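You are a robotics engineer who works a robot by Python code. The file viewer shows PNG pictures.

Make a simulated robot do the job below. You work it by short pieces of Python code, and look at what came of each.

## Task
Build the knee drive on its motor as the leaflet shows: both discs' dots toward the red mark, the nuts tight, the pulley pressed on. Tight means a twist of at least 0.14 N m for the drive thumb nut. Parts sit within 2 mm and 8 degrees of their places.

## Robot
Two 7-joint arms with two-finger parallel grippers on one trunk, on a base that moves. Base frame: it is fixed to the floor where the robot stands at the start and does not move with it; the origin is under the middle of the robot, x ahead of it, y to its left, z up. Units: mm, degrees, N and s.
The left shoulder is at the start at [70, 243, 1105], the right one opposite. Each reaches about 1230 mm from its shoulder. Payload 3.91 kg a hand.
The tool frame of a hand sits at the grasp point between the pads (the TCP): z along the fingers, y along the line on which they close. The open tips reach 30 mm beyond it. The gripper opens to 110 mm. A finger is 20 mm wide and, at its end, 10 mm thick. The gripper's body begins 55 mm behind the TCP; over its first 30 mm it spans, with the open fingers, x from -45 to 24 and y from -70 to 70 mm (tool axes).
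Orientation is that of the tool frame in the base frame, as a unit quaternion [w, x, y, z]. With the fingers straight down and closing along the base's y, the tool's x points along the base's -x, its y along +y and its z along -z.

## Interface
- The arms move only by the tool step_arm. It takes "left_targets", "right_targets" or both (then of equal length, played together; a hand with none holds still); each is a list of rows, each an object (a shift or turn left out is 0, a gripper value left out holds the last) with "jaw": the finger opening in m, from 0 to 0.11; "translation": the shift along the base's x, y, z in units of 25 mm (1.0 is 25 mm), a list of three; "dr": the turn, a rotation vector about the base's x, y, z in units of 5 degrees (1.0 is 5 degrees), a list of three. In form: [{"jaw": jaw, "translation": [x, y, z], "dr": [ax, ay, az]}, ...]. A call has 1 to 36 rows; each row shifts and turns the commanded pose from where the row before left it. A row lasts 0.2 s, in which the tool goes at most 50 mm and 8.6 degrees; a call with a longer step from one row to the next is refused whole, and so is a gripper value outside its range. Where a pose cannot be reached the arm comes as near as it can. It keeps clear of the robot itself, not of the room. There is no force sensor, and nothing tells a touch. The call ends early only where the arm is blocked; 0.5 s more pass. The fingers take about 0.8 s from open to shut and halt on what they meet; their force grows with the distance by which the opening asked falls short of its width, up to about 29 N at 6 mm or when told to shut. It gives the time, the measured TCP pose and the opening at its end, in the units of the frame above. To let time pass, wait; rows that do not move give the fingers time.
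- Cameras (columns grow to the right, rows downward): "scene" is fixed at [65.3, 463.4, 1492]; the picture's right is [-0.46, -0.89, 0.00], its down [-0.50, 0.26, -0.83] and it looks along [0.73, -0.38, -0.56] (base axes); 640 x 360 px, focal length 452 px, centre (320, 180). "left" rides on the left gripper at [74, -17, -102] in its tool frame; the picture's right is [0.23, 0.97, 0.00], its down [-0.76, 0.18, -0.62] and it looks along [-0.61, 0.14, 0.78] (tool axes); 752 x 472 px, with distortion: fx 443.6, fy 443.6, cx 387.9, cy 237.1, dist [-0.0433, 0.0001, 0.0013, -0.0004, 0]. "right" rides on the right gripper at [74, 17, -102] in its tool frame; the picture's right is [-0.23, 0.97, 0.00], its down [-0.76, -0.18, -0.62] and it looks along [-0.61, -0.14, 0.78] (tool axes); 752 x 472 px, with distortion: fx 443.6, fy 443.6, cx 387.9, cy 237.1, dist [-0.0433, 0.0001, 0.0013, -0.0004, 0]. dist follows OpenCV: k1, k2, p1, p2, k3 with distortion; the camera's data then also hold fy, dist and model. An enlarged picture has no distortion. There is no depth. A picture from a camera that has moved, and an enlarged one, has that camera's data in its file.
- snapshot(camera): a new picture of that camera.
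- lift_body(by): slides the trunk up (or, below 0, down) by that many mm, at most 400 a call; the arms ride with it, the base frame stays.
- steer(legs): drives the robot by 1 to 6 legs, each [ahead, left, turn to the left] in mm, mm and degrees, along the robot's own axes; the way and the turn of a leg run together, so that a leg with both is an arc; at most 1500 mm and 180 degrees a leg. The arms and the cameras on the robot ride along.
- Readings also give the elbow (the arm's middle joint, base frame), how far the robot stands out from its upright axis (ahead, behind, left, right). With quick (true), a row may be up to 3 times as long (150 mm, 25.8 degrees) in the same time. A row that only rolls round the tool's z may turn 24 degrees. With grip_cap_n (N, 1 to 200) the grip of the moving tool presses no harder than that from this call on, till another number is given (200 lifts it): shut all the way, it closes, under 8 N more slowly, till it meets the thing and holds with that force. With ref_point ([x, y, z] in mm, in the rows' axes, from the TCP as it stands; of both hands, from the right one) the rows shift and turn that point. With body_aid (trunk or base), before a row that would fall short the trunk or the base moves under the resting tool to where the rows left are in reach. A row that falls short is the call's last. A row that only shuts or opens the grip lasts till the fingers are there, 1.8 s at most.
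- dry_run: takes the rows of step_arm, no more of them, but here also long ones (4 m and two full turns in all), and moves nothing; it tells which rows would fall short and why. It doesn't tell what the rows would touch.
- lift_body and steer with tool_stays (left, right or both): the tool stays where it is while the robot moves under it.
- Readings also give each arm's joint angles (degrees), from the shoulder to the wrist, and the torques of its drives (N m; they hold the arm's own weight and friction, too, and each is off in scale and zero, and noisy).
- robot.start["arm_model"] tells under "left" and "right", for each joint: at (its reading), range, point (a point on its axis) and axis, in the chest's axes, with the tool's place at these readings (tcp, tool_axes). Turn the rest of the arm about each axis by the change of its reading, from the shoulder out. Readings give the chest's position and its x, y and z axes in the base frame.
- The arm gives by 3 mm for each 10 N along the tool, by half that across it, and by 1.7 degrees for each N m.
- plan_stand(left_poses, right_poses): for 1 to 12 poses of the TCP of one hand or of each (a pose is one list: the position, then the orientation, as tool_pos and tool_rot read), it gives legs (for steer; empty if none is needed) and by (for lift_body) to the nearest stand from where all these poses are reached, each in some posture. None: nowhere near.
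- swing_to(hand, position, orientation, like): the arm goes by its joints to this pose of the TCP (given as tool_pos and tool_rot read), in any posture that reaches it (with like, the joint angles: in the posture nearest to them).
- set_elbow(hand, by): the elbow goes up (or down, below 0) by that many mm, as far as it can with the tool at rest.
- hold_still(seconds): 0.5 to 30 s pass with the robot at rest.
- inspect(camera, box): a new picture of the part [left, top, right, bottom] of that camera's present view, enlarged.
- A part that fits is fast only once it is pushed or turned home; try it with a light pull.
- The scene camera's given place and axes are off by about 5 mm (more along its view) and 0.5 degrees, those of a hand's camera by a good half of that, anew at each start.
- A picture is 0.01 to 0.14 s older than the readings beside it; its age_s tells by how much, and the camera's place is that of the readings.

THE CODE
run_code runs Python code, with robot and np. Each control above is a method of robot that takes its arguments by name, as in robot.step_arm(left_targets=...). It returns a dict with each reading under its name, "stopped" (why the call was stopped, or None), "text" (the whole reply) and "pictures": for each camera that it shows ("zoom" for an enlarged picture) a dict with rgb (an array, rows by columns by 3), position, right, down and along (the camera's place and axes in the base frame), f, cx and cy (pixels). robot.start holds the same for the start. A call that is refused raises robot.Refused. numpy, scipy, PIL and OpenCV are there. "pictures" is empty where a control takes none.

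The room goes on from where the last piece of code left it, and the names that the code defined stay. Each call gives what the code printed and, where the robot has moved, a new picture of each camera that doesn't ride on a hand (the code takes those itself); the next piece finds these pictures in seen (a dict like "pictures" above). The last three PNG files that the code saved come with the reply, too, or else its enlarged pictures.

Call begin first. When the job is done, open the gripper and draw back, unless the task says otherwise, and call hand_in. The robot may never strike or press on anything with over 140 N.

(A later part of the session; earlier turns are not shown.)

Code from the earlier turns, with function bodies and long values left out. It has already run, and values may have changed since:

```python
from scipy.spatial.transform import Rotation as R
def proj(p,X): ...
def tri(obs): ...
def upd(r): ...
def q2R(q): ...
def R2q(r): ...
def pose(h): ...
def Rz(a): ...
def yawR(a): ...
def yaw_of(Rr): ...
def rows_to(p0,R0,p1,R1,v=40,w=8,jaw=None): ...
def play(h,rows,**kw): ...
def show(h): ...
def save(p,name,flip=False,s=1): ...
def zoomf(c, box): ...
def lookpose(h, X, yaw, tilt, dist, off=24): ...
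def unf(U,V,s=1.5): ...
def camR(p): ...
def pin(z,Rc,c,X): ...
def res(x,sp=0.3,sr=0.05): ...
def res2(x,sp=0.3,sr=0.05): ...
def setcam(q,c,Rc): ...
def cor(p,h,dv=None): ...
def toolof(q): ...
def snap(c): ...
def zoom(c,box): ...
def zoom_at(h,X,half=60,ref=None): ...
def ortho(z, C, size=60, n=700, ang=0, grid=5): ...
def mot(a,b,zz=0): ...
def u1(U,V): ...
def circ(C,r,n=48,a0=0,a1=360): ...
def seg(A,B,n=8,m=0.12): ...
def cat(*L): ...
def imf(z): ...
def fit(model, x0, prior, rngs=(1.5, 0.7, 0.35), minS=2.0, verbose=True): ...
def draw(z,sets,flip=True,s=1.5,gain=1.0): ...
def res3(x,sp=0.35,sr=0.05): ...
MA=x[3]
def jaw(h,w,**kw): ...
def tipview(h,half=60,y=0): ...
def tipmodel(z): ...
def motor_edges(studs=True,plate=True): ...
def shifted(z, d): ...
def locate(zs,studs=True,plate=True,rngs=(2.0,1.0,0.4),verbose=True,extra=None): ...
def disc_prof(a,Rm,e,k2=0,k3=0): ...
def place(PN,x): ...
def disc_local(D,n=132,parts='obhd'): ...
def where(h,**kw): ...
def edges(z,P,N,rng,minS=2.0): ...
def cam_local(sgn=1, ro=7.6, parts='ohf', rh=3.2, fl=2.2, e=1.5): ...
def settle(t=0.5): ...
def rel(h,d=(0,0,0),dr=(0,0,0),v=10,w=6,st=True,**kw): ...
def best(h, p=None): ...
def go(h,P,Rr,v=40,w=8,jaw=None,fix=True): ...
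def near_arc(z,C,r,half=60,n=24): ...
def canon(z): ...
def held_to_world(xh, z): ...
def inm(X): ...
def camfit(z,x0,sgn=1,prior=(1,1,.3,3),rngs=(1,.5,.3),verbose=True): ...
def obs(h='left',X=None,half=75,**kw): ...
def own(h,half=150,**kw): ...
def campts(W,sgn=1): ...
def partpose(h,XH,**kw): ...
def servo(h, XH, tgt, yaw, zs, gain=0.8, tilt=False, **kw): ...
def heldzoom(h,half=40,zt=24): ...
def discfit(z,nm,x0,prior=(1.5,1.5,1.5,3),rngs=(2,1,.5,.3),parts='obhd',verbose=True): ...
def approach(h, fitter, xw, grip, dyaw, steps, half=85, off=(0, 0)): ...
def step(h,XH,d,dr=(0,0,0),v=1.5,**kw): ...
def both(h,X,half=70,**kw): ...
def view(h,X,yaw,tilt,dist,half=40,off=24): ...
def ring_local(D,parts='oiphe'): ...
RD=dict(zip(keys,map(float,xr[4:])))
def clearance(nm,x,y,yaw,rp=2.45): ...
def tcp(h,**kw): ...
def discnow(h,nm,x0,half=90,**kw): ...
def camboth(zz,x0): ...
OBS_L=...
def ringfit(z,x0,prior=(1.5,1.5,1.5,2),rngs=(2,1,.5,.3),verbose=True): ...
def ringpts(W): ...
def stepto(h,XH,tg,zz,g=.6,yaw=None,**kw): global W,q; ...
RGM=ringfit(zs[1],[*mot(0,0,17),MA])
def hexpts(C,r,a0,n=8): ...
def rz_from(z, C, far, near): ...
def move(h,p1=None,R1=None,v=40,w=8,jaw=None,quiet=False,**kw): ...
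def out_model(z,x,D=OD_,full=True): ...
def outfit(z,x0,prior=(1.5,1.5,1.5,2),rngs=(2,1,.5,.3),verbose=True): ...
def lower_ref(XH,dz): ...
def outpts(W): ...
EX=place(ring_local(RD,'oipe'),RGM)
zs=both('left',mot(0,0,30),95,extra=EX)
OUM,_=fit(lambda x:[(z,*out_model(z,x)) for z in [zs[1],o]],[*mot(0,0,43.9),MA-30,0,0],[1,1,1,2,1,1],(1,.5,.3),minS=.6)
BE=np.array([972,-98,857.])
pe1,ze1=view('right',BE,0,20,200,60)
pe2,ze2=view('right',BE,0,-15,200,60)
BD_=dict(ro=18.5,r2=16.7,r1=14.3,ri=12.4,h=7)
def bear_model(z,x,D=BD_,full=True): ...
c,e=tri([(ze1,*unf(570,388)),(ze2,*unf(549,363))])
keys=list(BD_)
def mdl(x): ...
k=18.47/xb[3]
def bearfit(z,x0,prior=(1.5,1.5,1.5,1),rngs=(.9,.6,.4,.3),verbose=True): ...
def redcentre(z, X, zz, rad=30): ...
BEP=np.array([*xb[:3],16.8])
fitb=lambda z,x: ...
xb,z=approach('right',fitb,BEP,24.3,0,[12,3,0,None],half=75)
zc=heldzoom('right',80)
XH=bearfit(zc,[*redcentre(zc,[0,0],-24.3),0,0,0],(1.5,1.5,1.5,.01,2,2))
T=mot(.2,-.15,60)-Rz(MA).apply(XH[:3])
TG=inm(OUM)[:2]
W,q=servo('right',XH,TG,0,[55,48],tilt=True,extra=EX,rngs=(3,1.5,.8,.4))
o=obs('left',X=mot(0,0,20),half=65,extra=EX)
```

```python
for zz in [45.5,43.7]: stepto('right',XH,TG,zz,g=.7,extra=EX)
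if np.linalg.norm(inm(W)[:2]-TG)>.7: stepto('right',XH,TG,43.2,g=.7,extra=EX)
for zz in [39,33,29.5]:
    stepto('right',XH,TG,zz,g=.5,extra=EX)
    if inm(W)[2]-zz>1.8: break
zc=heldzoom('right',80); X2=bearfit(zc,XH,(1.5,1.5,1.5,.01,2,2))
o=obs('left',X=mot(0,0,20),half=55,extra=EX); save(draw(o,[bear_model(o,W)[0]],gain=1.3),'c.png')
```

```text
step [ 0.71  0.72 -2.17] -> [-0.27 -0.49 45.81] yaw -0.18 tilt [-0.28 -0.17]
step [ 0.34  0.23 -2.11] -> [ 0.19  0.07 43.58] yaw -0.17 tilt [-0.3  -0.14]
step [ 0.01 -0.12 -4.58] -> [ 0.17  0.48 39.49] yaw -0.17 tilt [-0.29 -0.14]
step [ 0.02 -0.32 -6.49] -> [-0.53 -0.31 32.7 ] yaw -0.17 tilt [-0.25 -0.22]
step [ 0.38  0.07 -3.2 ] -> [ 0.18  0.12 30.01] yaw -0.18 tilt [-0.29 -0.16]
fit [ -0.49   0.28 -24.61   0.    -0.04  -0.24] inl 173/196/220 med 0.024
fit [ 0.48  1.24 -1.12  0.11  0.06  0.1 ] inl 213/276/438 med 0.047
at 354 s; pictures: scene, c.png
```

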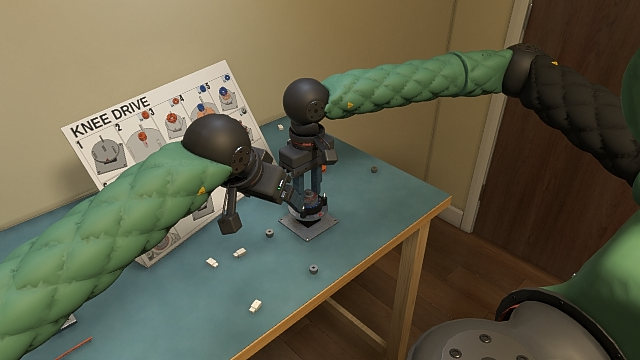

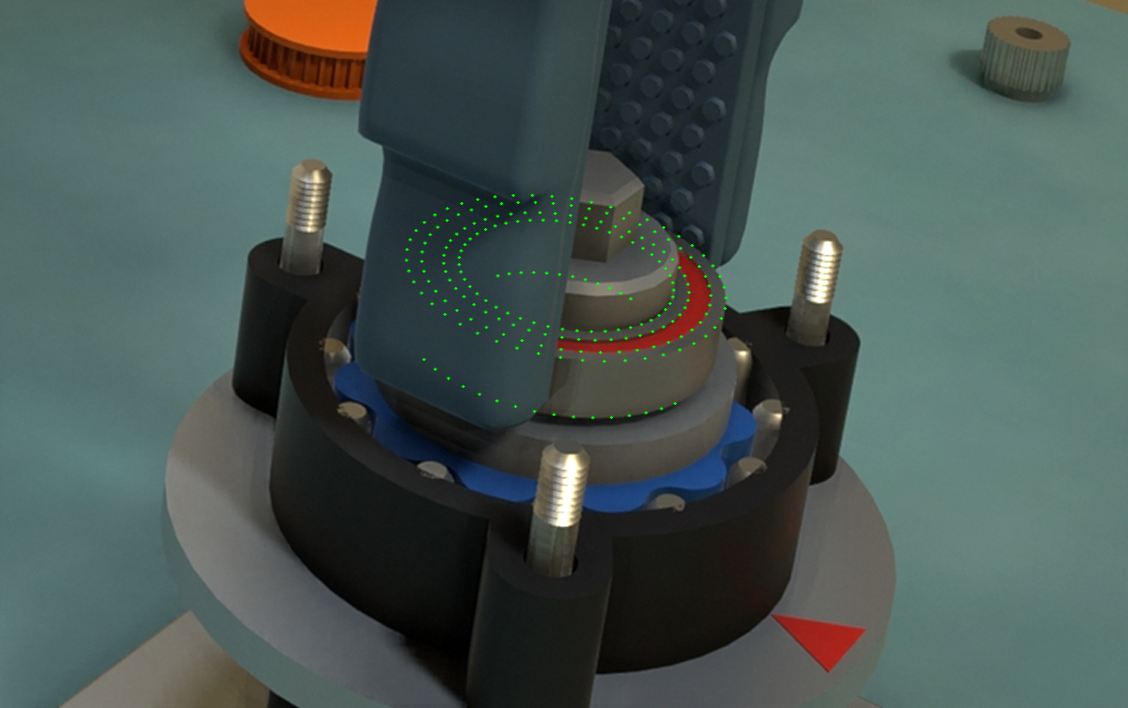

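```python
W,q=step('right',XH,[0,0,-2.5],extra=EX)
W,q=step('right',XH,[0,0,-2.0],extra=EX)
rel('right',(0,0,2.0)); jaw('right',46); rel('right',(0,0,50),v=8)
zs=both('right',mot(0,0,30),85,extra=EX)
o=obs('left',X=mot(0,0,20),half=55,extra=EX)
BEM,_=fit(lambda x:[(z,*bear_model(z,x)) for z in [zs[1],o]],[*mot(.2,-.1,28.2),0,0,0],[1,1,1,.01,1,1],(.8,.5,.3),minS=.8); print('bearing',inm(BEM))
OUM,_=fit(lambda x:[(z,*out_model(z,x)) for z in [zs[1],o]],OUM,[1,1,1,2,1,1],(.8,.5,.3),minS=.6); print('out',inm(OUM),OUM[3]-MA)
save(draw(o,[bear_model(o,BEM)[0]],gain=1.3),'a.png')
CVR=np.array([1088,-7,862.])
move('right',[900,0,1010],yawR(0),jaw=95)
pv1,zv1=view('right',CVR-[8,0,0],0,8,220,110); save(zv1,'b.png',True,1.5)
pv2,zv2=view('right',CVR,0,-25,220,110); save(zv2,'c.png',True,1.5)
```

```text
step [0, 0, -2.5] -> [-0.25 -0.07 28.27] yaw -0.16 tilt [-0.23 -0.17]
step [0, 0, -2.0] -> [-0.05 -0.06 28.2 ] yaw -0.12 tilt [-0.22 -0.14]
right width 45.8
fit [-0.29 -0.87 -0.08  0.04 -0.05  0.07] inl 545/690/876 med 0.053
fit [ 0.29  1.14 -1.39  0.13  0.11  0.08] inl 234/309/438 med 0.054
fit [766.43 131.77 922.51   0.    -0.1   -0.28] inl 314/378/440 med 0.033
bearing [-0.12 -0.01 27.93]
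fit [766.48 131.68 937.47 -12.85  -0.08   0.21] inl 260/310/320 med 0.045
out [-0.1 -0.1 42.9] -29.62430964389879
right t 361.6 [ 900.4    1.5 1011.8] yaw 0.2 zax [-0.006, -0.0, -1.0] w 94.7 J [95.9, 26.5, -86.8, 94.8, -84.4, 95.1, -111.6]
right t 364.3 [1081.4   -2.7  956.9] yaw -0.2 zax [-0.134, 0.002, -0.991] w 94.7 J [93.0, 13.2, -89.6, 57.4, -82.9, 97.3, -135.0]
right t 366.9 [1033.3   -7.3  948.6] yaw -0.2 zax [0.42, -0.001, -0.908] w 94.7 J [95.0, 24.9, -94.6, 88.0, -108.5, 76.6, -113.6]
at 367 s; pictures: scene, a.png, b.png, c.png
```

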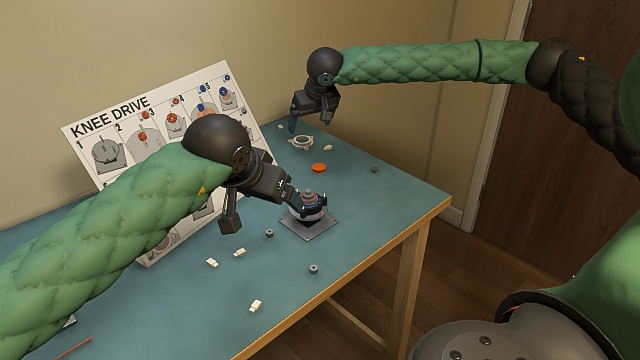

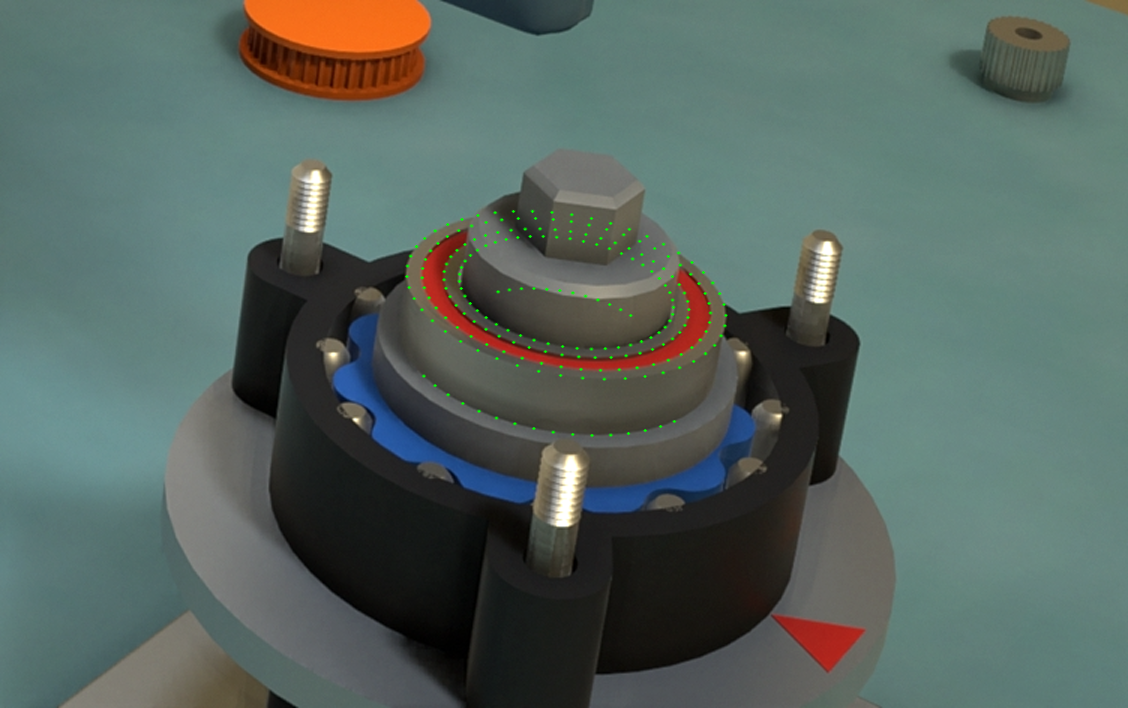

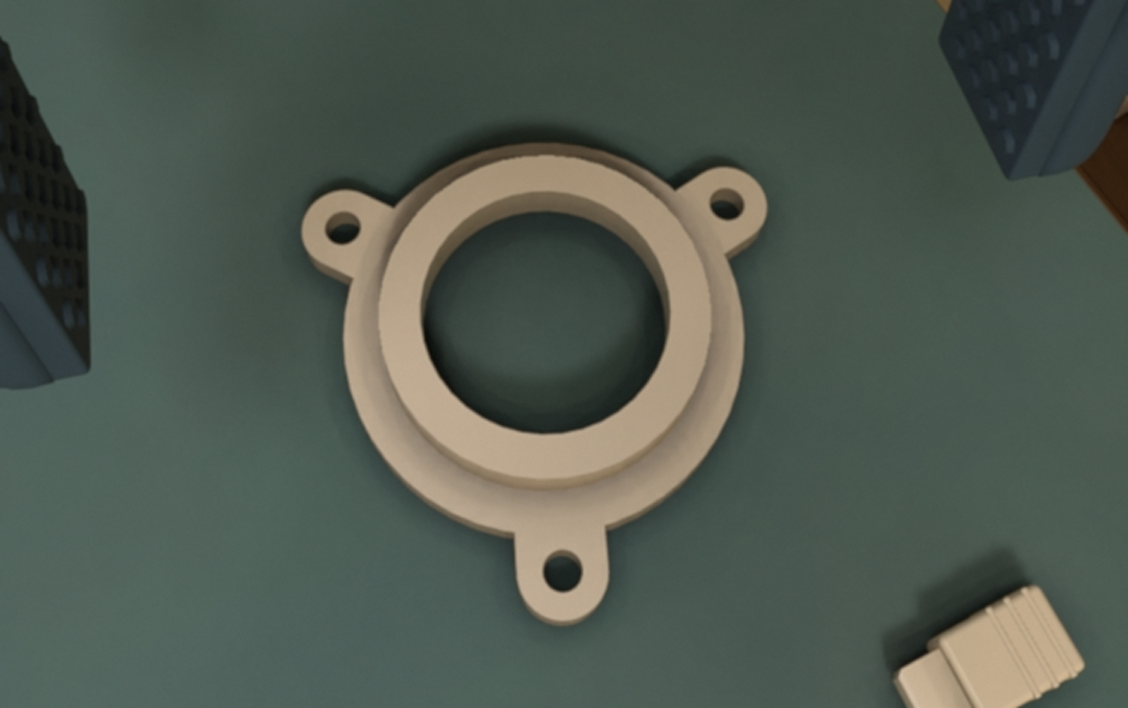

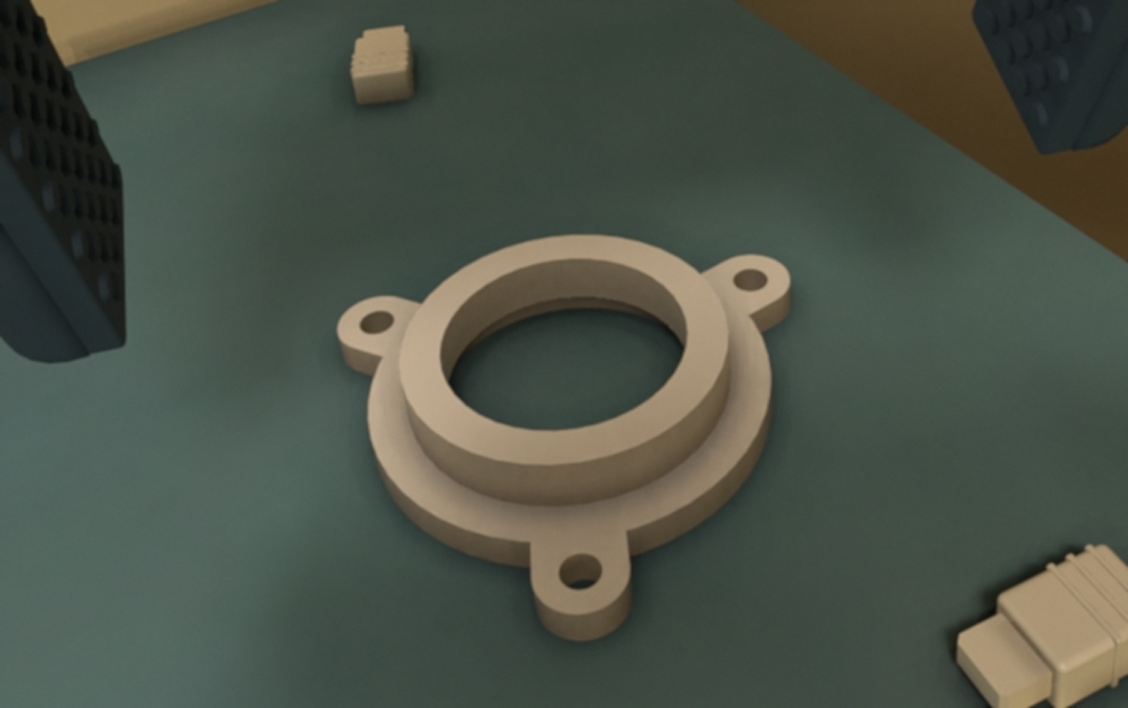

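```python
H3=[]
for a,b in [((342,227),(376,321)),((726,203),(750,279)),((563,571),(580,570))]:
    X,e=tri([(zv1,*unf(*a)),(zv2,*unf(*b))]); print(X,e); H3.append(X)
H3=np.array(H3); c=H3.mean(0); aa=np.degrees(np.arctan2((H3-c)[:,1],(H3-c)[:,0])); print(c,np.linalg.norm(H3-c,axis=1),aa)
print(tri([(zv1,*unf(545,311)),(zv2,*unf(564,340))]))
CD=dict(ro=31,rh=2.82,re=6.5,rB=25,rI=18.7,hB=7,t=5)
def cover_model(z,x,D=CD,full=True):
    C=np.asarray(x[:3]); Rr=Rz(x[3])
    if len(x)>=6: Rr=R.from_rotvec(np.radians([x[4],x[5],0]))*Rr
    cl=Rr.inv().apply(z['position']-C); a=np.degrees(np.arctan2(cl[1],cl[0])); L=[]
    for k in range(3):
        E=Rz(120*k).apply([36,0,0]); L+=[circ([0,0,0],D['ro'],20,120*k+16,120*k+104),circ(E,D['rh'],20),circ(E,D['re'],14,120*k-85,120*k+85)]
    L+=[circ([0,0,D['hB']],D['rB'],60),circ([0,0,D['hB']],D['rI'],60)]
    if full: L+=[circ([0,0,-D['t']],D['ro'],24,a-55,a+55)]
    P,N=cat(*L); return Rr.apply(P)+C,Rr.apply(N)
keys=list(CD)
def mdl(x):
    D=dict(zip(keys,x[4:11])); return [(zv1,*cover_model(zv1,[*(x[:3]+x[11:14]),x[3]],D,False)),(zv2,*cover_model(zv2,x[:4],D))]
xv,_=fit(mdl,[*c,aa[1]]+[CD[k] for k in keys]+[0,0,0],[1,1,1,2]+[1]*7+[.6]*3,(2,1.2,.7,.4,.3),minS=.6)
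CD.update(dict(zip(keys,map(float,xv[4:11])))); print(CD); CVP=xv[:4].copy(); mm=mdl(xv)
save(draw(zv1,[mm[0][1]]),'a.png'); save(draw(zv2,[mm[1][1]]),'b.png')
```

```text
[1107.3    21.64  858.61] [0.57, 0.57]
[1098.26  -39.11  858.31] [0.77, 0.77]
[1050.16   -0.84  858.42] [0.63, 0.63]
[1085.24   -6.1   858.44] [35.45 35.49 35.48] [ 51.51 -68.47 171.47]
(array([1084.57,   -6.03,  866.27]), [0.77, 0.77])
fit [1087.31   -6.96  856.41  -68.6    31.03    2.78    6.56   24.99   18.76    8.02    4.93   -0.91    1.19   -1.81] inl 569/579/588 med 0.021
{'ro': 31.03489985029056, 'rh': 2.776019092343412, 're': 6.560837336606092, 'rB': 24.98697882986069, 'rI': 18.76136507272765, 'hB': 8.017947947205078, 't': 4.932229408818393}
at 367 s; pictures: a.png, b.png
```

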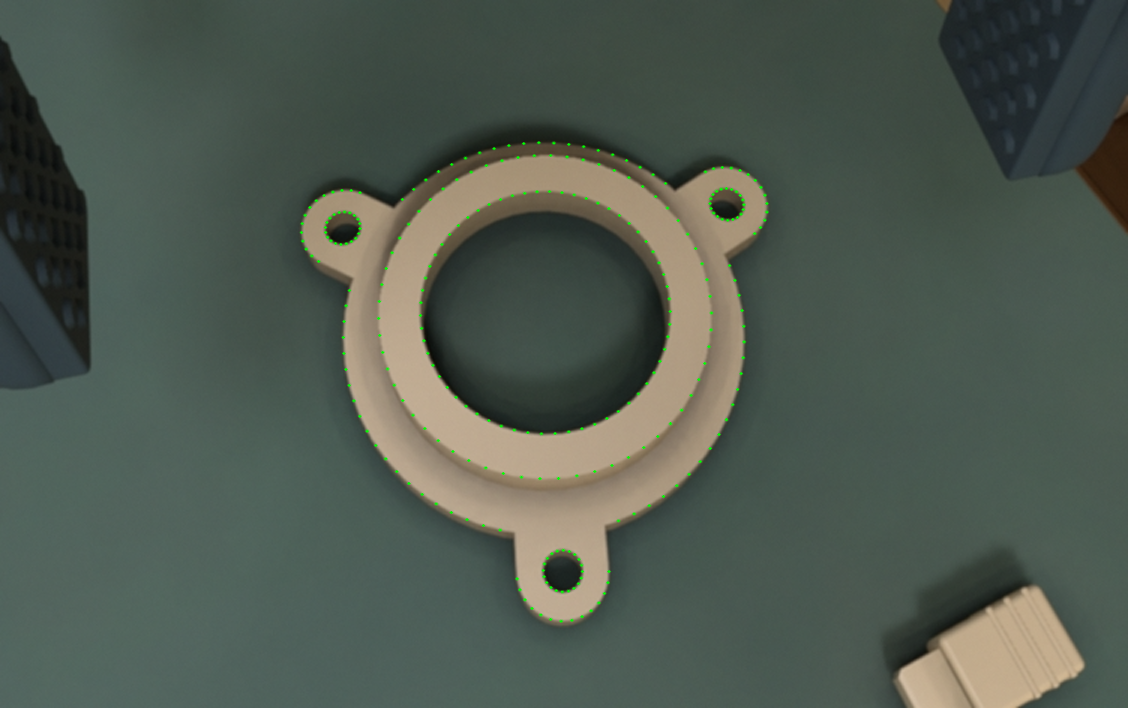

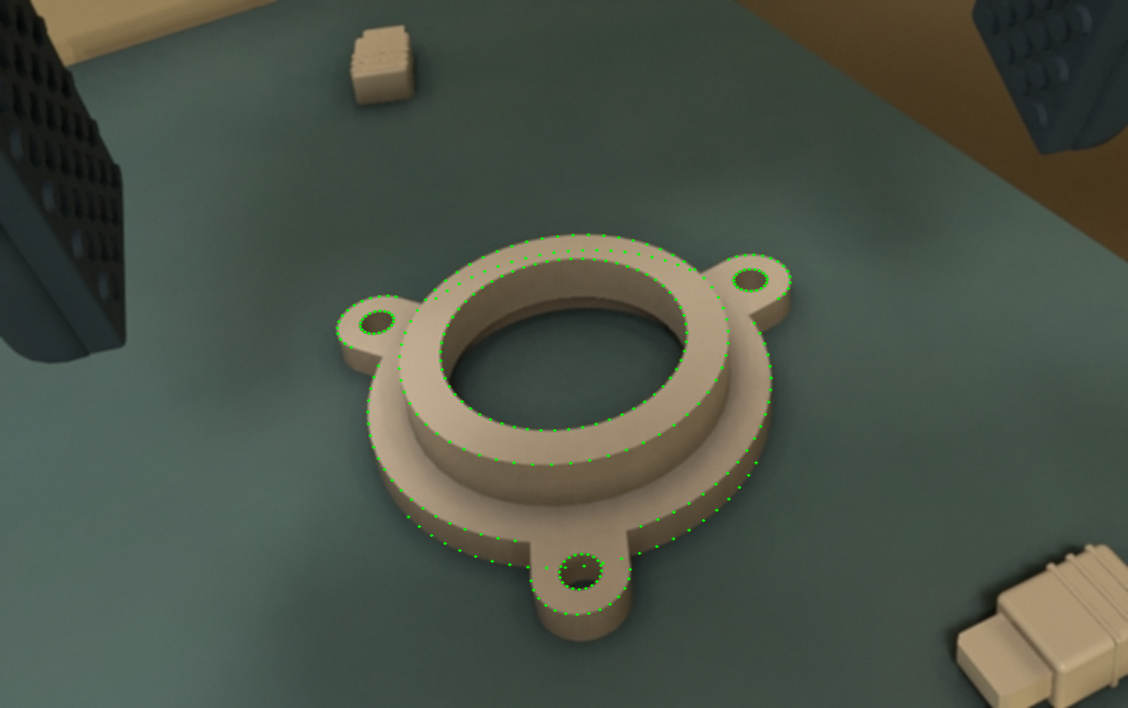

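```python
def coverfit(z,x0,prior=(1.5,1.5,1.5,2),rngs=(2.5,1.5,.8,.4,.3),verbose=True):
    x,_=fit(lambda x:[(z,*cover_model(z,x))],x0,prior,rngs,minS=.8,verbose=verbose); return x
CVP=np.array([1086.6,-6.2,855.6,-68.6])
go('right',CVP[:3]+[0,0,75],yawR(-8.6),jaw=66,fix=False)
xv,z=approach('right',lambda z,x:coverfit(z,x,verbose=False),CVP,31.0,60,[14,3,0,None],half=125)
save(draw(z,[cover_model(z,xv)[0]]),'a.png')
```

```text
right t 369.2 [1086.2   -4.7  928.9] yaw -8.3 zax [0.006, -0.0, -1.0] w 65.9 J [92.0, 15.3, -91.0, 62.6, -88.7, 89.9, -124.4]
  in tool [ 0.33 -1.45 73.05] yaw -0.26578247223027596
  in tool [-0.08  0.1  45.15] yaw 0.21593068733646348
  in tool [ 0.09  0.55 34.71] yaw 0.2126975807189595
  in tool [-0.11  0.05 31.  ] yaw -0.2615354034174686
at 374 s; pictures: scene, a.png
```

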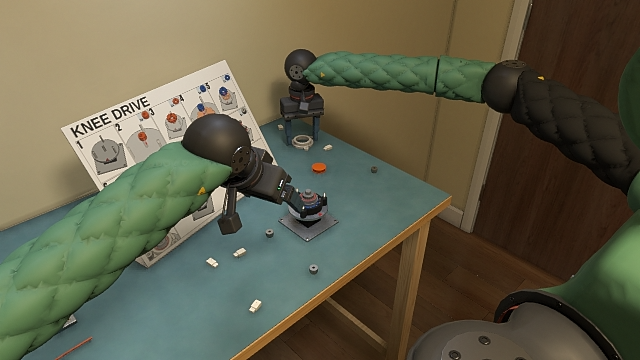

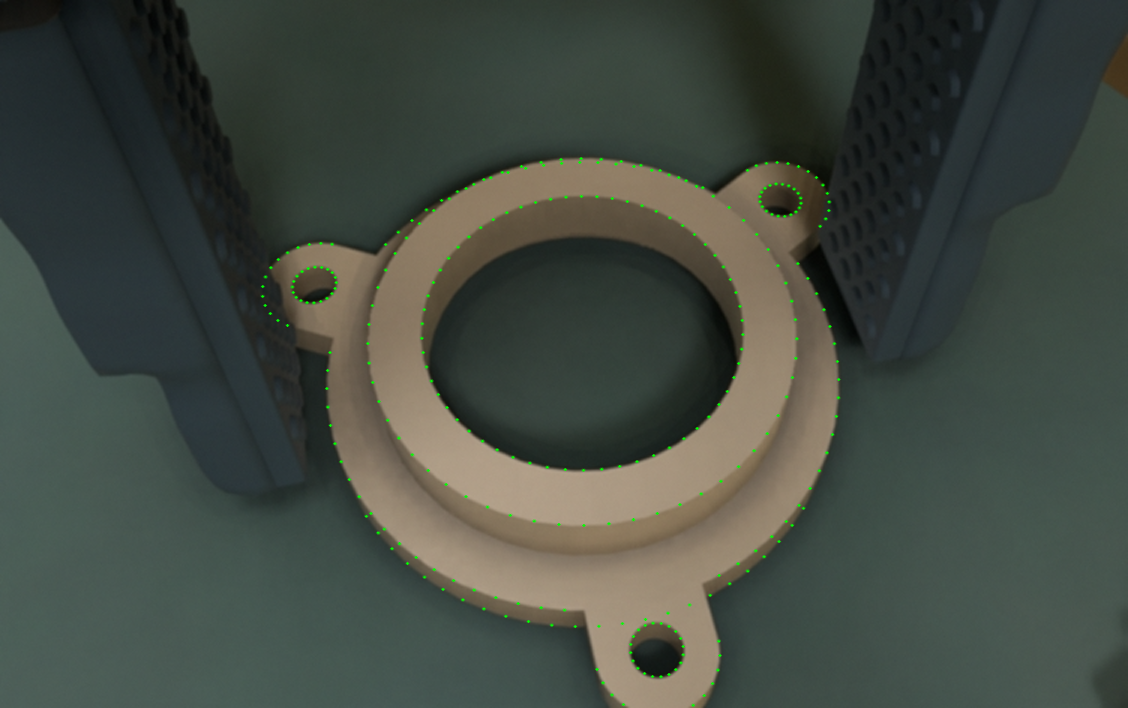

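```python
jaw('right',0,grip_cap_n=22); settle()
rel('right',(0,0,25),v=10)
zc=heldzoom('right',135,31)
XH=coverfit(zc,[0,0,-31,-60,0,0],(1.5,1.5,1.5,2,2,2)); save(draw(zc,[cover_model(zc,XH)[0]]),'a.png')
yw=MA-120-XH[3]; print(yw)
T=mot(0,0,58)-Rz(yw).apply(XH[:3])
move('right',[980,-20,T[2]+12],yawR(-20))
move('right',[880,40,T[2]+12],yawR(yw))
go('right',T,yawR(yw),fix=False)
TG=(-0.1,0)
EX=cat(place(ring_local(RD,'oipe'),RGM),out_model(o,OUM)[:2] if False else hexpts(OUM[:3],6,OUM[3]))
W,q=servo('right',XH,TG,-120,[50,43],tilt=True,extra=EX,rngs=(3,1.5,.8,.4))
o=obs('left',X=mot(0,0,20),half=65,extra=EX)
save(draw(q,[motor_edges()[0],cover_model(q,W)[0],EX[0]]),'b.png'); save(draw(o,[motor_edges()[0],cover_model(o,W)[0]],gain=1.3),'c.png')
```

```text
right width 48.8
fit [  0.33   0.27 -30.24 -60.3   -0.12   0.09] inl 209/267/306 med 0.045
-42.929567222341
right t 378.8 [981.1 -20.5 995.1] yaw -20.0 zax [0.002, 0.002, -1.0] w 48.9 J [95.4, 24.5, -88.5, 83.5, -85.8, 93.6, -100.7]
right t 380.0 [879.7  38.1 993.2] yaw -42.7 zax [0.001, -0.003, -1.0] w 48.9 J [96.5, 24.1, -89.1, 96.5, -84.4, 92.6, -64.6]
right t 382.3 [764.9 131.6 982. ] yaw -43.3 zax [-0.001, -0.002, -1.0] w 48.9 J [97.0, 17.4, -89.2, 105.4, -83.2, 90.9, -48.7]
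at [-1.24  0.57 56.87] yaw err 0.37 tilt [-0.11  0.16]
at [ 0.11  1.49 52.13] yaw err -0.08 tilt [ 0.23 -0.03]
at [ 0.65  1.   42.86] yaw err -0.06 tilt [ 0.19 -0.08]
fit [ 0.66  1.09 -0.98  0.08  0.03  0.11] inl 248/349/486 med 0.054
at 385 s; pictures: scene, a.png, b.png, c.png
```

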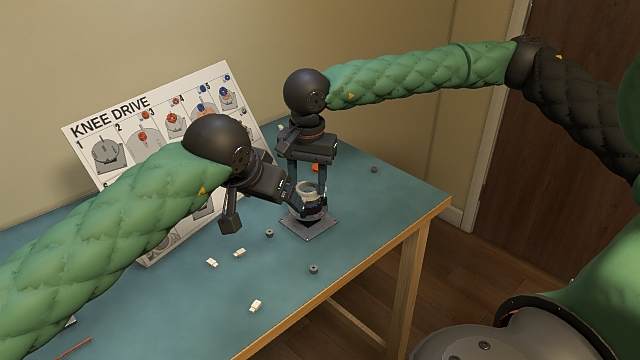

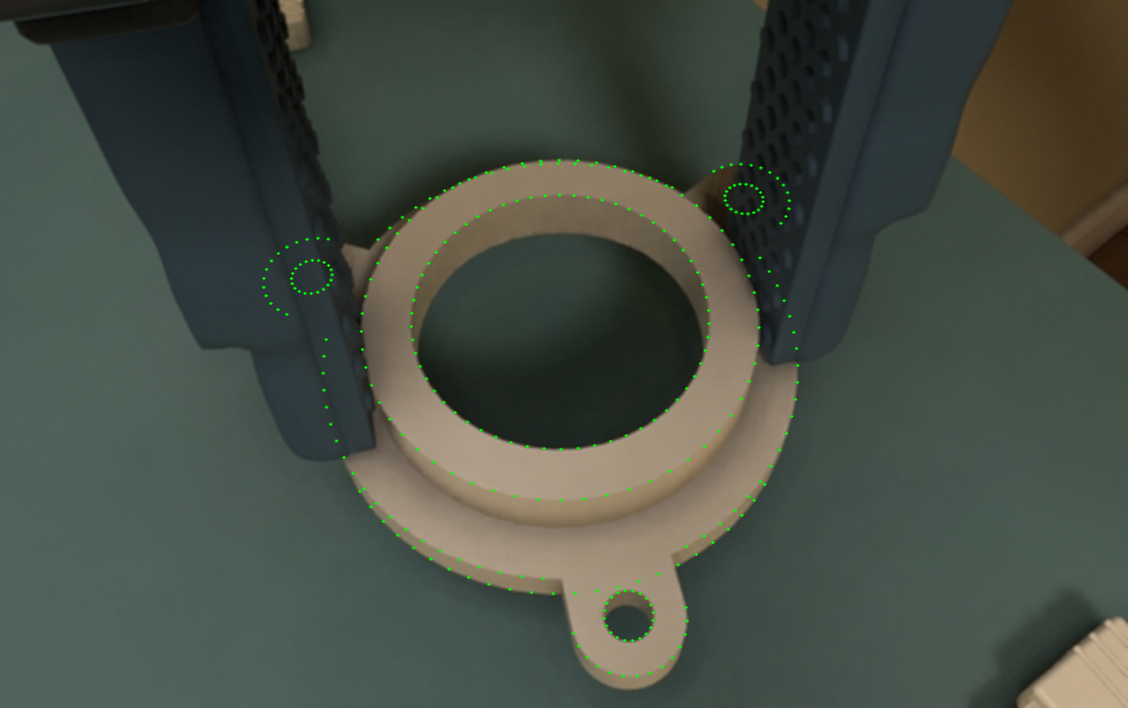

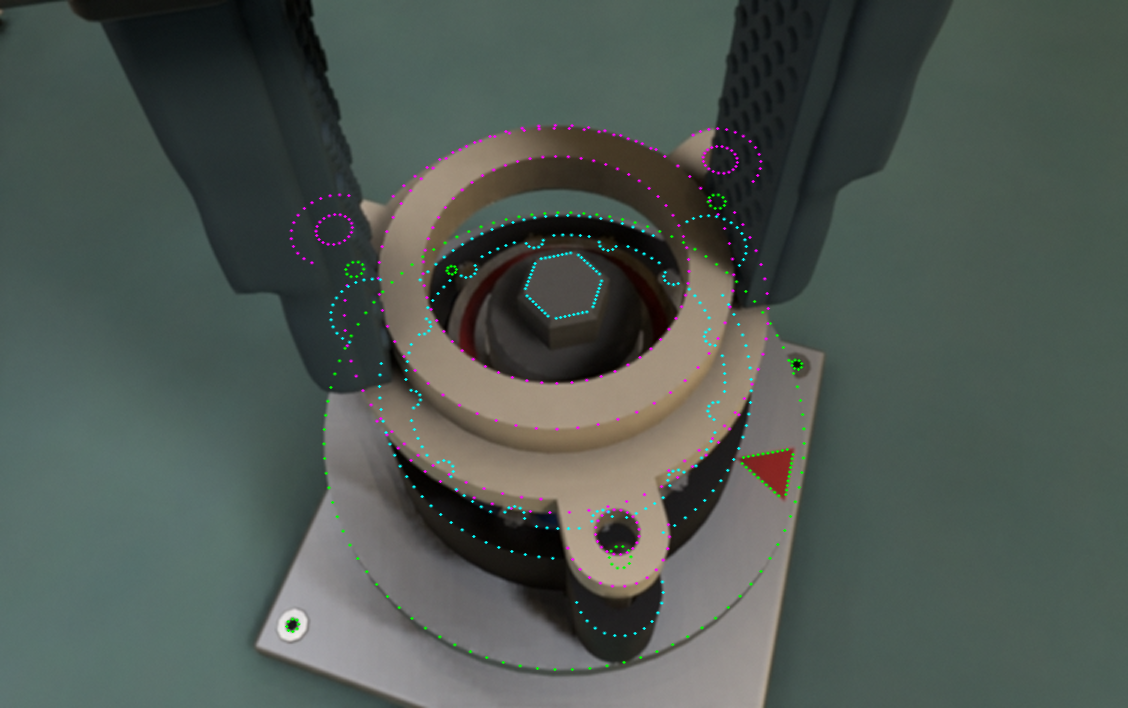

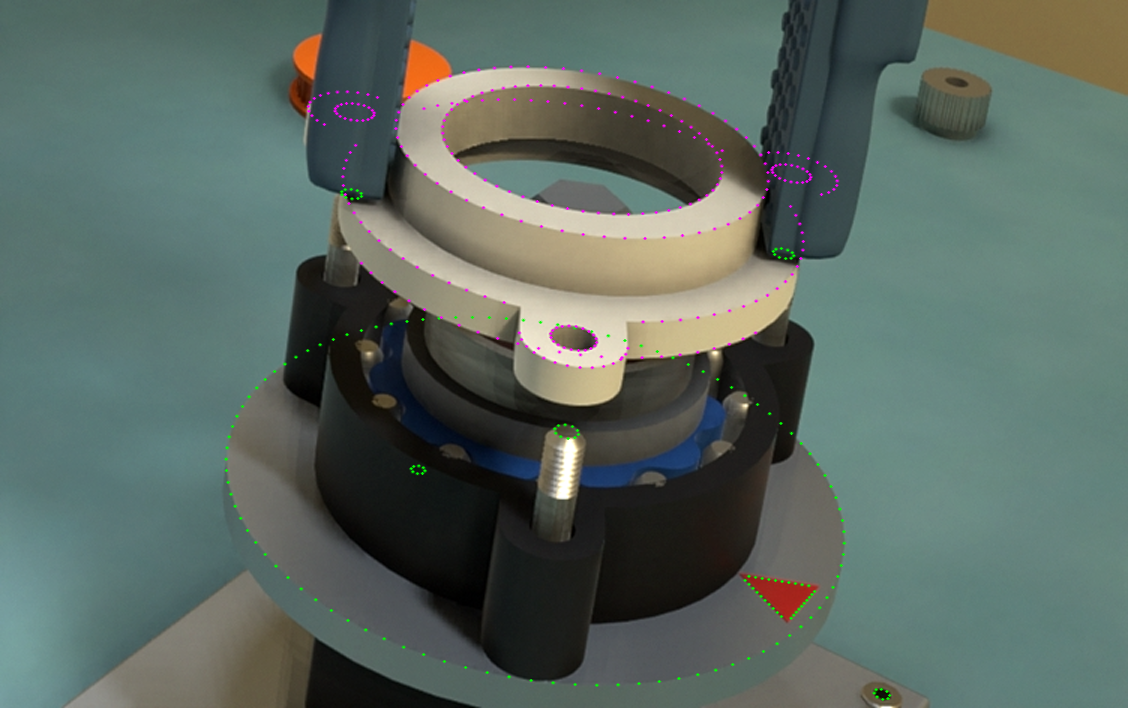

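```python
for zz in [39.5,36.8]: stepto('right',XH,TG,zz,g=.7,yaw=-120,extra=EX)
if np.linalg.norm(inm(W)[:2]-TG)>.6: stepto('right',XH,TG,36.2,g=.7,extra=EX)
for zz in [32,29.5,25]:
    stepto('right',XH,TG,zz,g=.5,extra=EX)
    if inm(W)[2]-zz>1.8: break
zc=heldzoom('right',135,31); X2=coverfit(zc,XH,(1.5,1.5,1.5,2,2,2))
o=obs('left',X=mot(0,0,20),half=55); save(draw(o,[cover_model(o,W)[0]],gain=1.3),'c.png')
```

```text
step [-0.52 -0.7  -3.36] -> [-0.06 -0.39 39.6 ] yaw -119.97 tilt [ 0.16 -0.09]
step [-0.02  0.27 -2.8 ] -> [-0.98  0.06 36.33] yaw -119.94 tilt [ 0.19 -0.06]
step [ 0.61 -0.04 -0.13] -> [ 0.05 -0.21 37.  ] yaw -119.97 tilt [ 0.18 -0.05]
step [-0.07  0.11 -5.  ] -> [ 0.25 -0.48 32.43] yaw -119.90 tilt [ 0.28 -0.  ]
step [-0.17  0.24 -2.93] -> [ 0.36  0.18 28.62] yaw -119.94 tilt [-0.07 -0.25]
step [-0.23 -0.09 -3.62] -> [-0.01 -0.21 27.28] yaw -119.94 tilt [-0.02 -0.1 ]
fit [  0.16   0.32 -30.23 -60.14   0.01   1.98] inl 193/259/306 med 0.050
fit [ 0.64  0.83 -0.96  0.04  0.05  0.1 ] inl 77/93/192 med 0.030
at 393 s; pictures: scene, c.png
```

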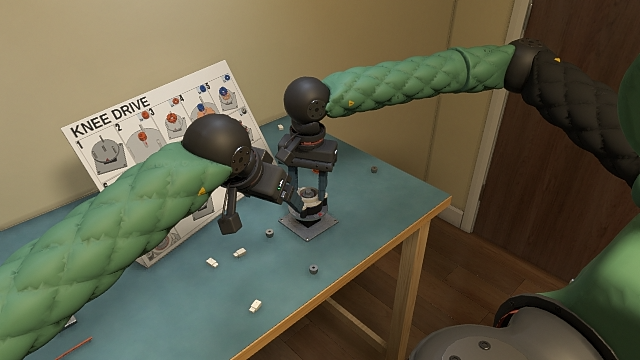

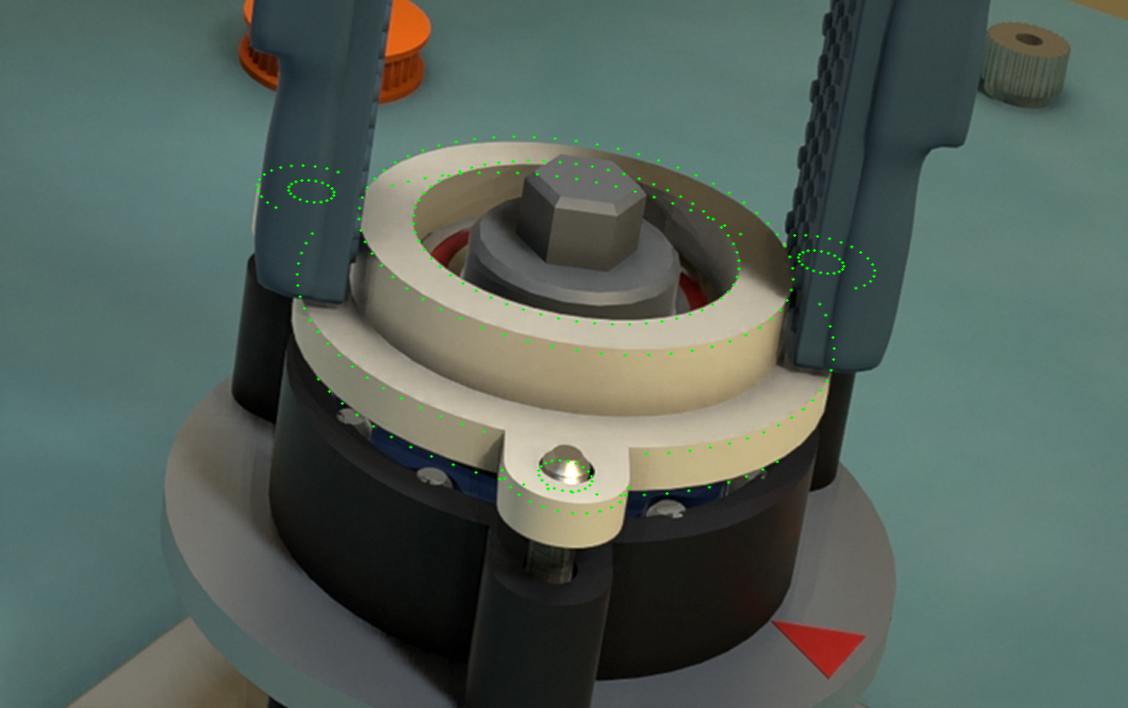

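```python
W,q=step('right',XH,[0,0,3.5],extra=EX)
zs=both('right',mot(0,0,30),100,extra=EX)
zc=canon(zs[1]); X2=coverfit(zc,X2,(1.5,1.5,1.5,2,2,2),rngs=(1.5,.8,.4,.3))
W=held_to_world(X2,zs[1]); print('cover',inm(W),W[3]-MA,W[4:])
def outtop(z,x):
    P,N=out_model(z,x,full=True); n=48+30; return np.vstack([P[:n],P[-16:]]),np.vstack([N[:n],N[-16:]])
xo,_=fit(lambda x:[(zs[1],*outtop(zs[1],x))],OUM[:4],[1,1,.1,2],(.8,.5,.3),minS=.6); print('out',inm(xo))
save(draw(zs[1],[cover_model(zs[1],W)[0],outtop(zs[1],xo)[0],bear_model(zs[1],BEM,full=False)[0]],gain=1.5),'a.png')
o=obs('left',X=mot(0,0,20),half=55); save(draw(o,[cover_model(o,W)[0]],gain=1.3),'c.png')
```

```text
step [0, 0, 3.5] -> [-0.21 -0.68 28.66] yaw -120.04 tilt [-0.1  -0.06]
fit [-0.91 -0.43  0.22 -0.01  0.17 -0.11] inl 262/494/972 med 0.115
fit [  0.12   0.32 -30.18 -60.17  -0.05   2.95] inl 189/231/306 med 0.055
cover [-0.19 -0.44 28.94] -120.06992531551695 [1.87 2.09]
fit [766.33 131.79 937.65 -13.35] inl 82/92/94 med 0.045
out [-0.21  0.04 43.08]
fit [ 0.53  0.77 -0.96  0.02  0.07  0.09] inl 70/99/192 med 0.037
at 395 s; pictures: scene, a.png, c.png
```

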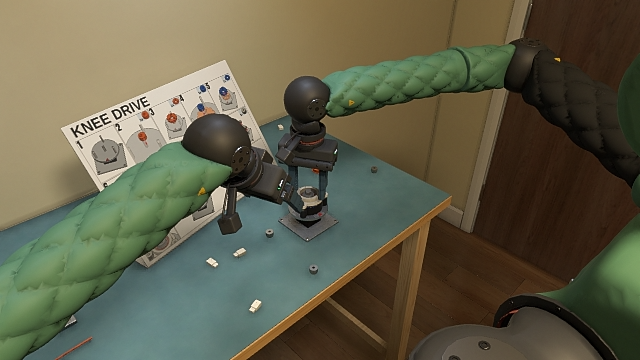

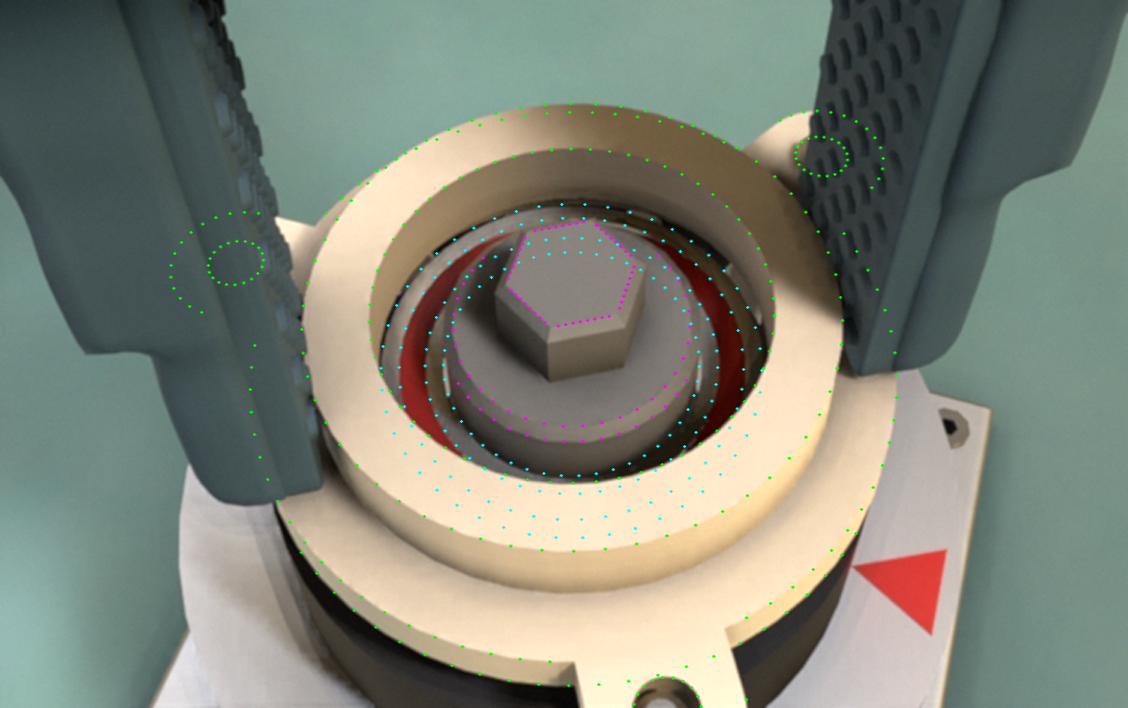

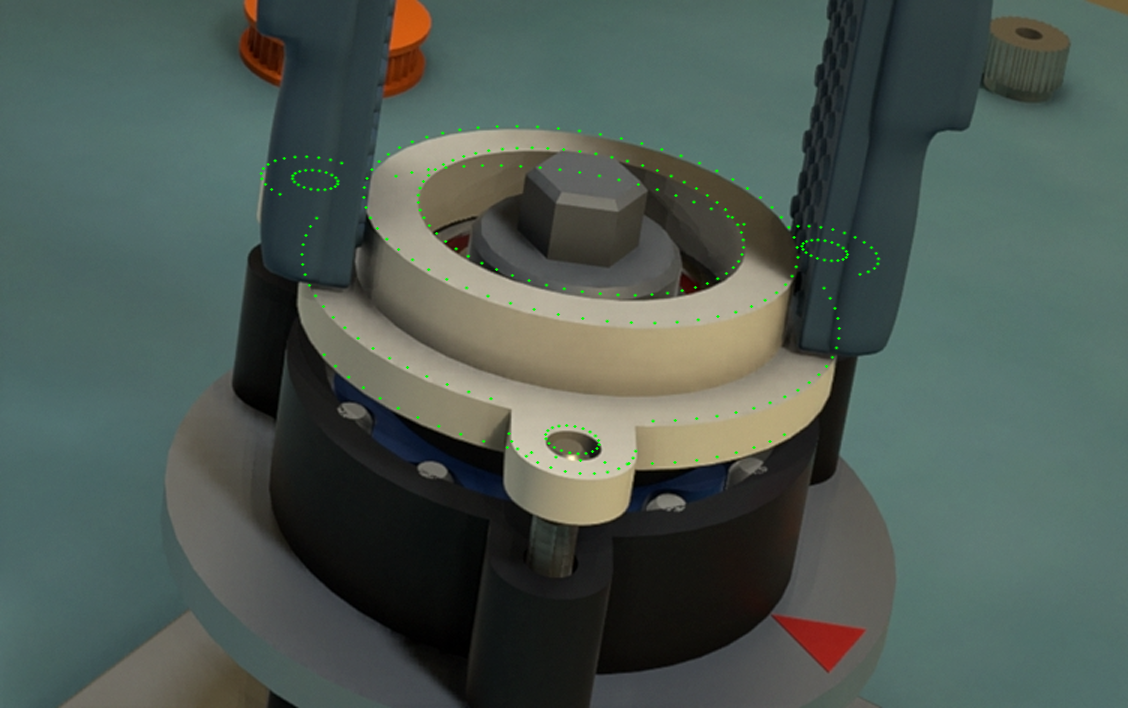

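```python
jaw('right',56); settle(1.0)
zs=both('right',mot(0,0,30),100)
o=obs('left',X=mot(0,0,20),half=55)
save(np.clip(np.asarray(zs[1]['rgb'])*1.4,0,255),'a.png',True,1.5); save(np.clip(np.asarray(o['rgb'])*1.3,0,255),'c.png',True,1.5)
```

```text
right width 55.9
fit [-0.2  -0.14  0.82  0.   -0.03  0.05] inl 156/226/384 med 0.063
fit [ 0.64  0.89 -0.87  0.02  0.06  0.12] inl 79/108/192 med 0.043
at 396 s; pictures: scene, a.png, c.png
```

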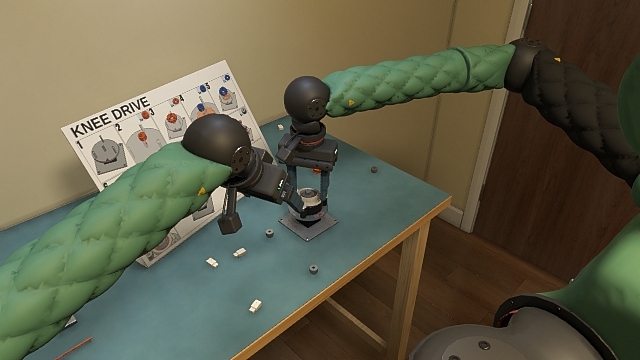

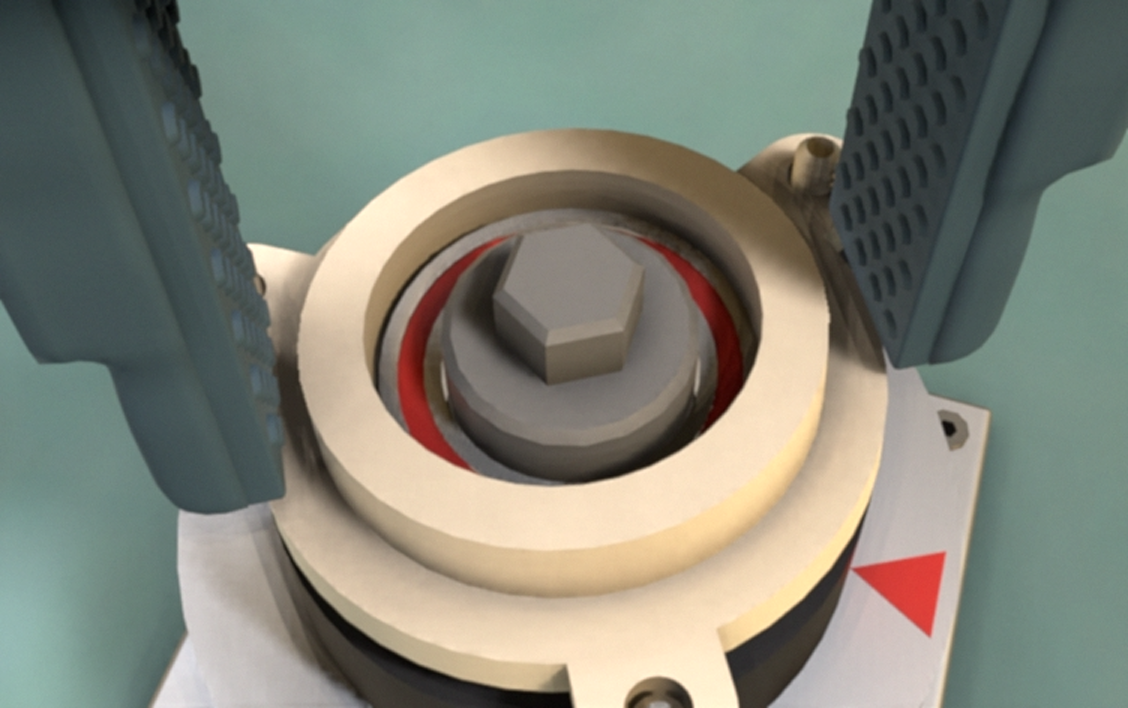

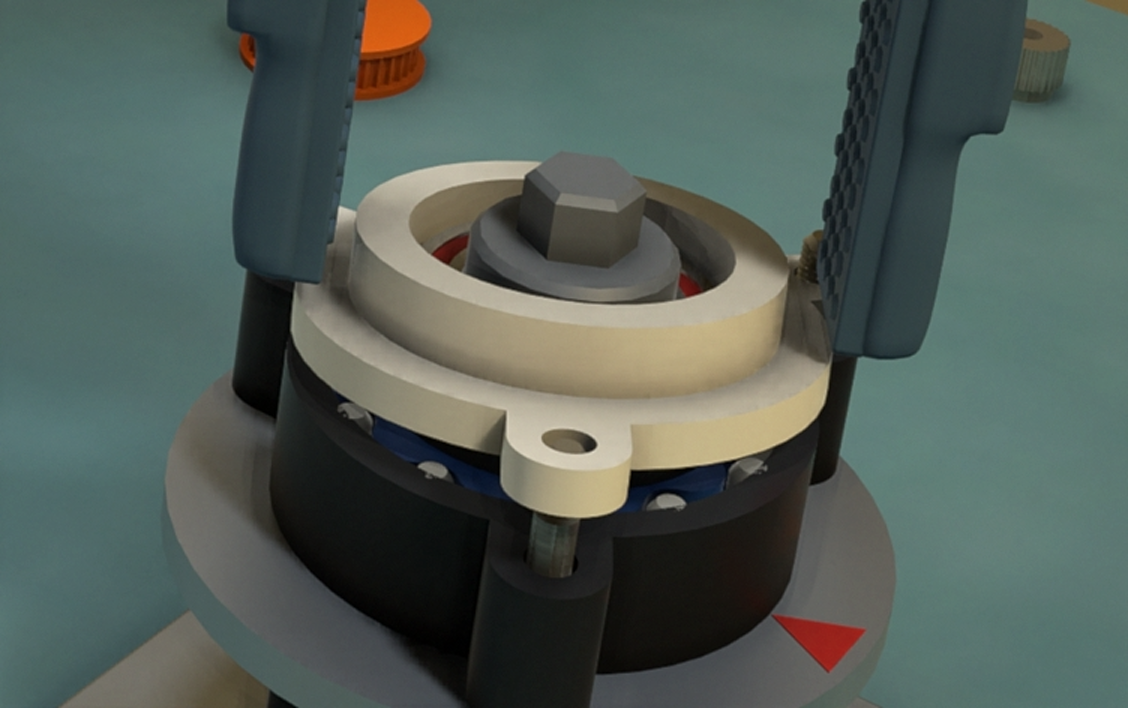

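```python
def rvdeg(ax,a): return np.array(ax,float)*a
uB=Rz(MA+120).apply([1,0,0]); axT=np.cross(uB,[0,0,1.])  # positive turn about axT raises the B side
print(R.from_rotvec(np.radians(5*axT)).apply(uB))
best_=None
for t0 in [5,7,9]:
    x0_=[*mot(0,0,28-18.6*np.sin(np.radians(t0))),MA-120,*(t0*axT[:2])]
    x,inf=fit(lambda x:[(z,*cover_model(z,x)) for z in [zs[1],o]],x0_,[1,1,1,2,3,3],(1.5,.8,.4,.3),minS=.8)
    if best_ is None or inf['inl']>best_[1]: best_=(x,inf['inl'])
CVM=best_[0]; print(inm(CVM),CVM[3]-MA,CVM[4:],'about axT',CVM[4:]@axT[:2],'about uB',CVM[4:]@uB[:2])
xo,_=fit(lambda x:[(z,*outtop(z,x)) for z in [zs[1],o]],OUM[:4],[1,1,.3,2],(.8,.5,.3),minS=.6); print('out',inm(xo))
xb,_=fit(lambda x:[(zs[1],*bear_model(zs[1],x,full=False))],BEM[:4],[1,1,.05,.01],(.6,.4,.3),minS=.6); print('bear',inm(xb))
save(draw(zs[1],[cover_model(zs[1],CVM)[0],outtop(zs[1],xo)[0],bear_model(zs[1],xb,full=False)[0]],gain=1.4),'a.png'); save(draw(o,[cover_model(o,CVM)[0]],gain=1.3),'c.png')
P,Rr=toolof(zs[1]); print('tcp',inm(P), 'cover in tool',Rr.inv().apply(CVM[:3]-P))
```

```text
[-0.73  0.68  0.09]
fit [ 766.88  131.44  920.38 -103.09    3.66    6.1 ] inl 403/498/612 med 0.049
fit [ 766.88  131.44  920.38 -103.1     3.66    6.1 ] inl 403/497/612 med 0.049
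fit [ 766.88  131.44  920.38 -103.09    3.66    6.1 ] inl 403/500/612 med 0.050
[ 0.22 -0.46 25.8 ] -119.86720217044149 [3.66 6.1 ] about axT 6.955904822416668 about uB 1.5102294487689802
fit [766.13 131.88 937.34 -12.78] inl 170/184/188 med 0.026
out [-0.37  0.19 42.76]
fit [765.93 132.18 922.53   0.  ] inl 82/122/192 med 0.045
bear [-0.48  0.53 27.95]
tcp [-0.96 -0.77 58.68] cover in tool [-0.17  1.15 32.88]
at 396 s; pictures: a.png, c.png
```

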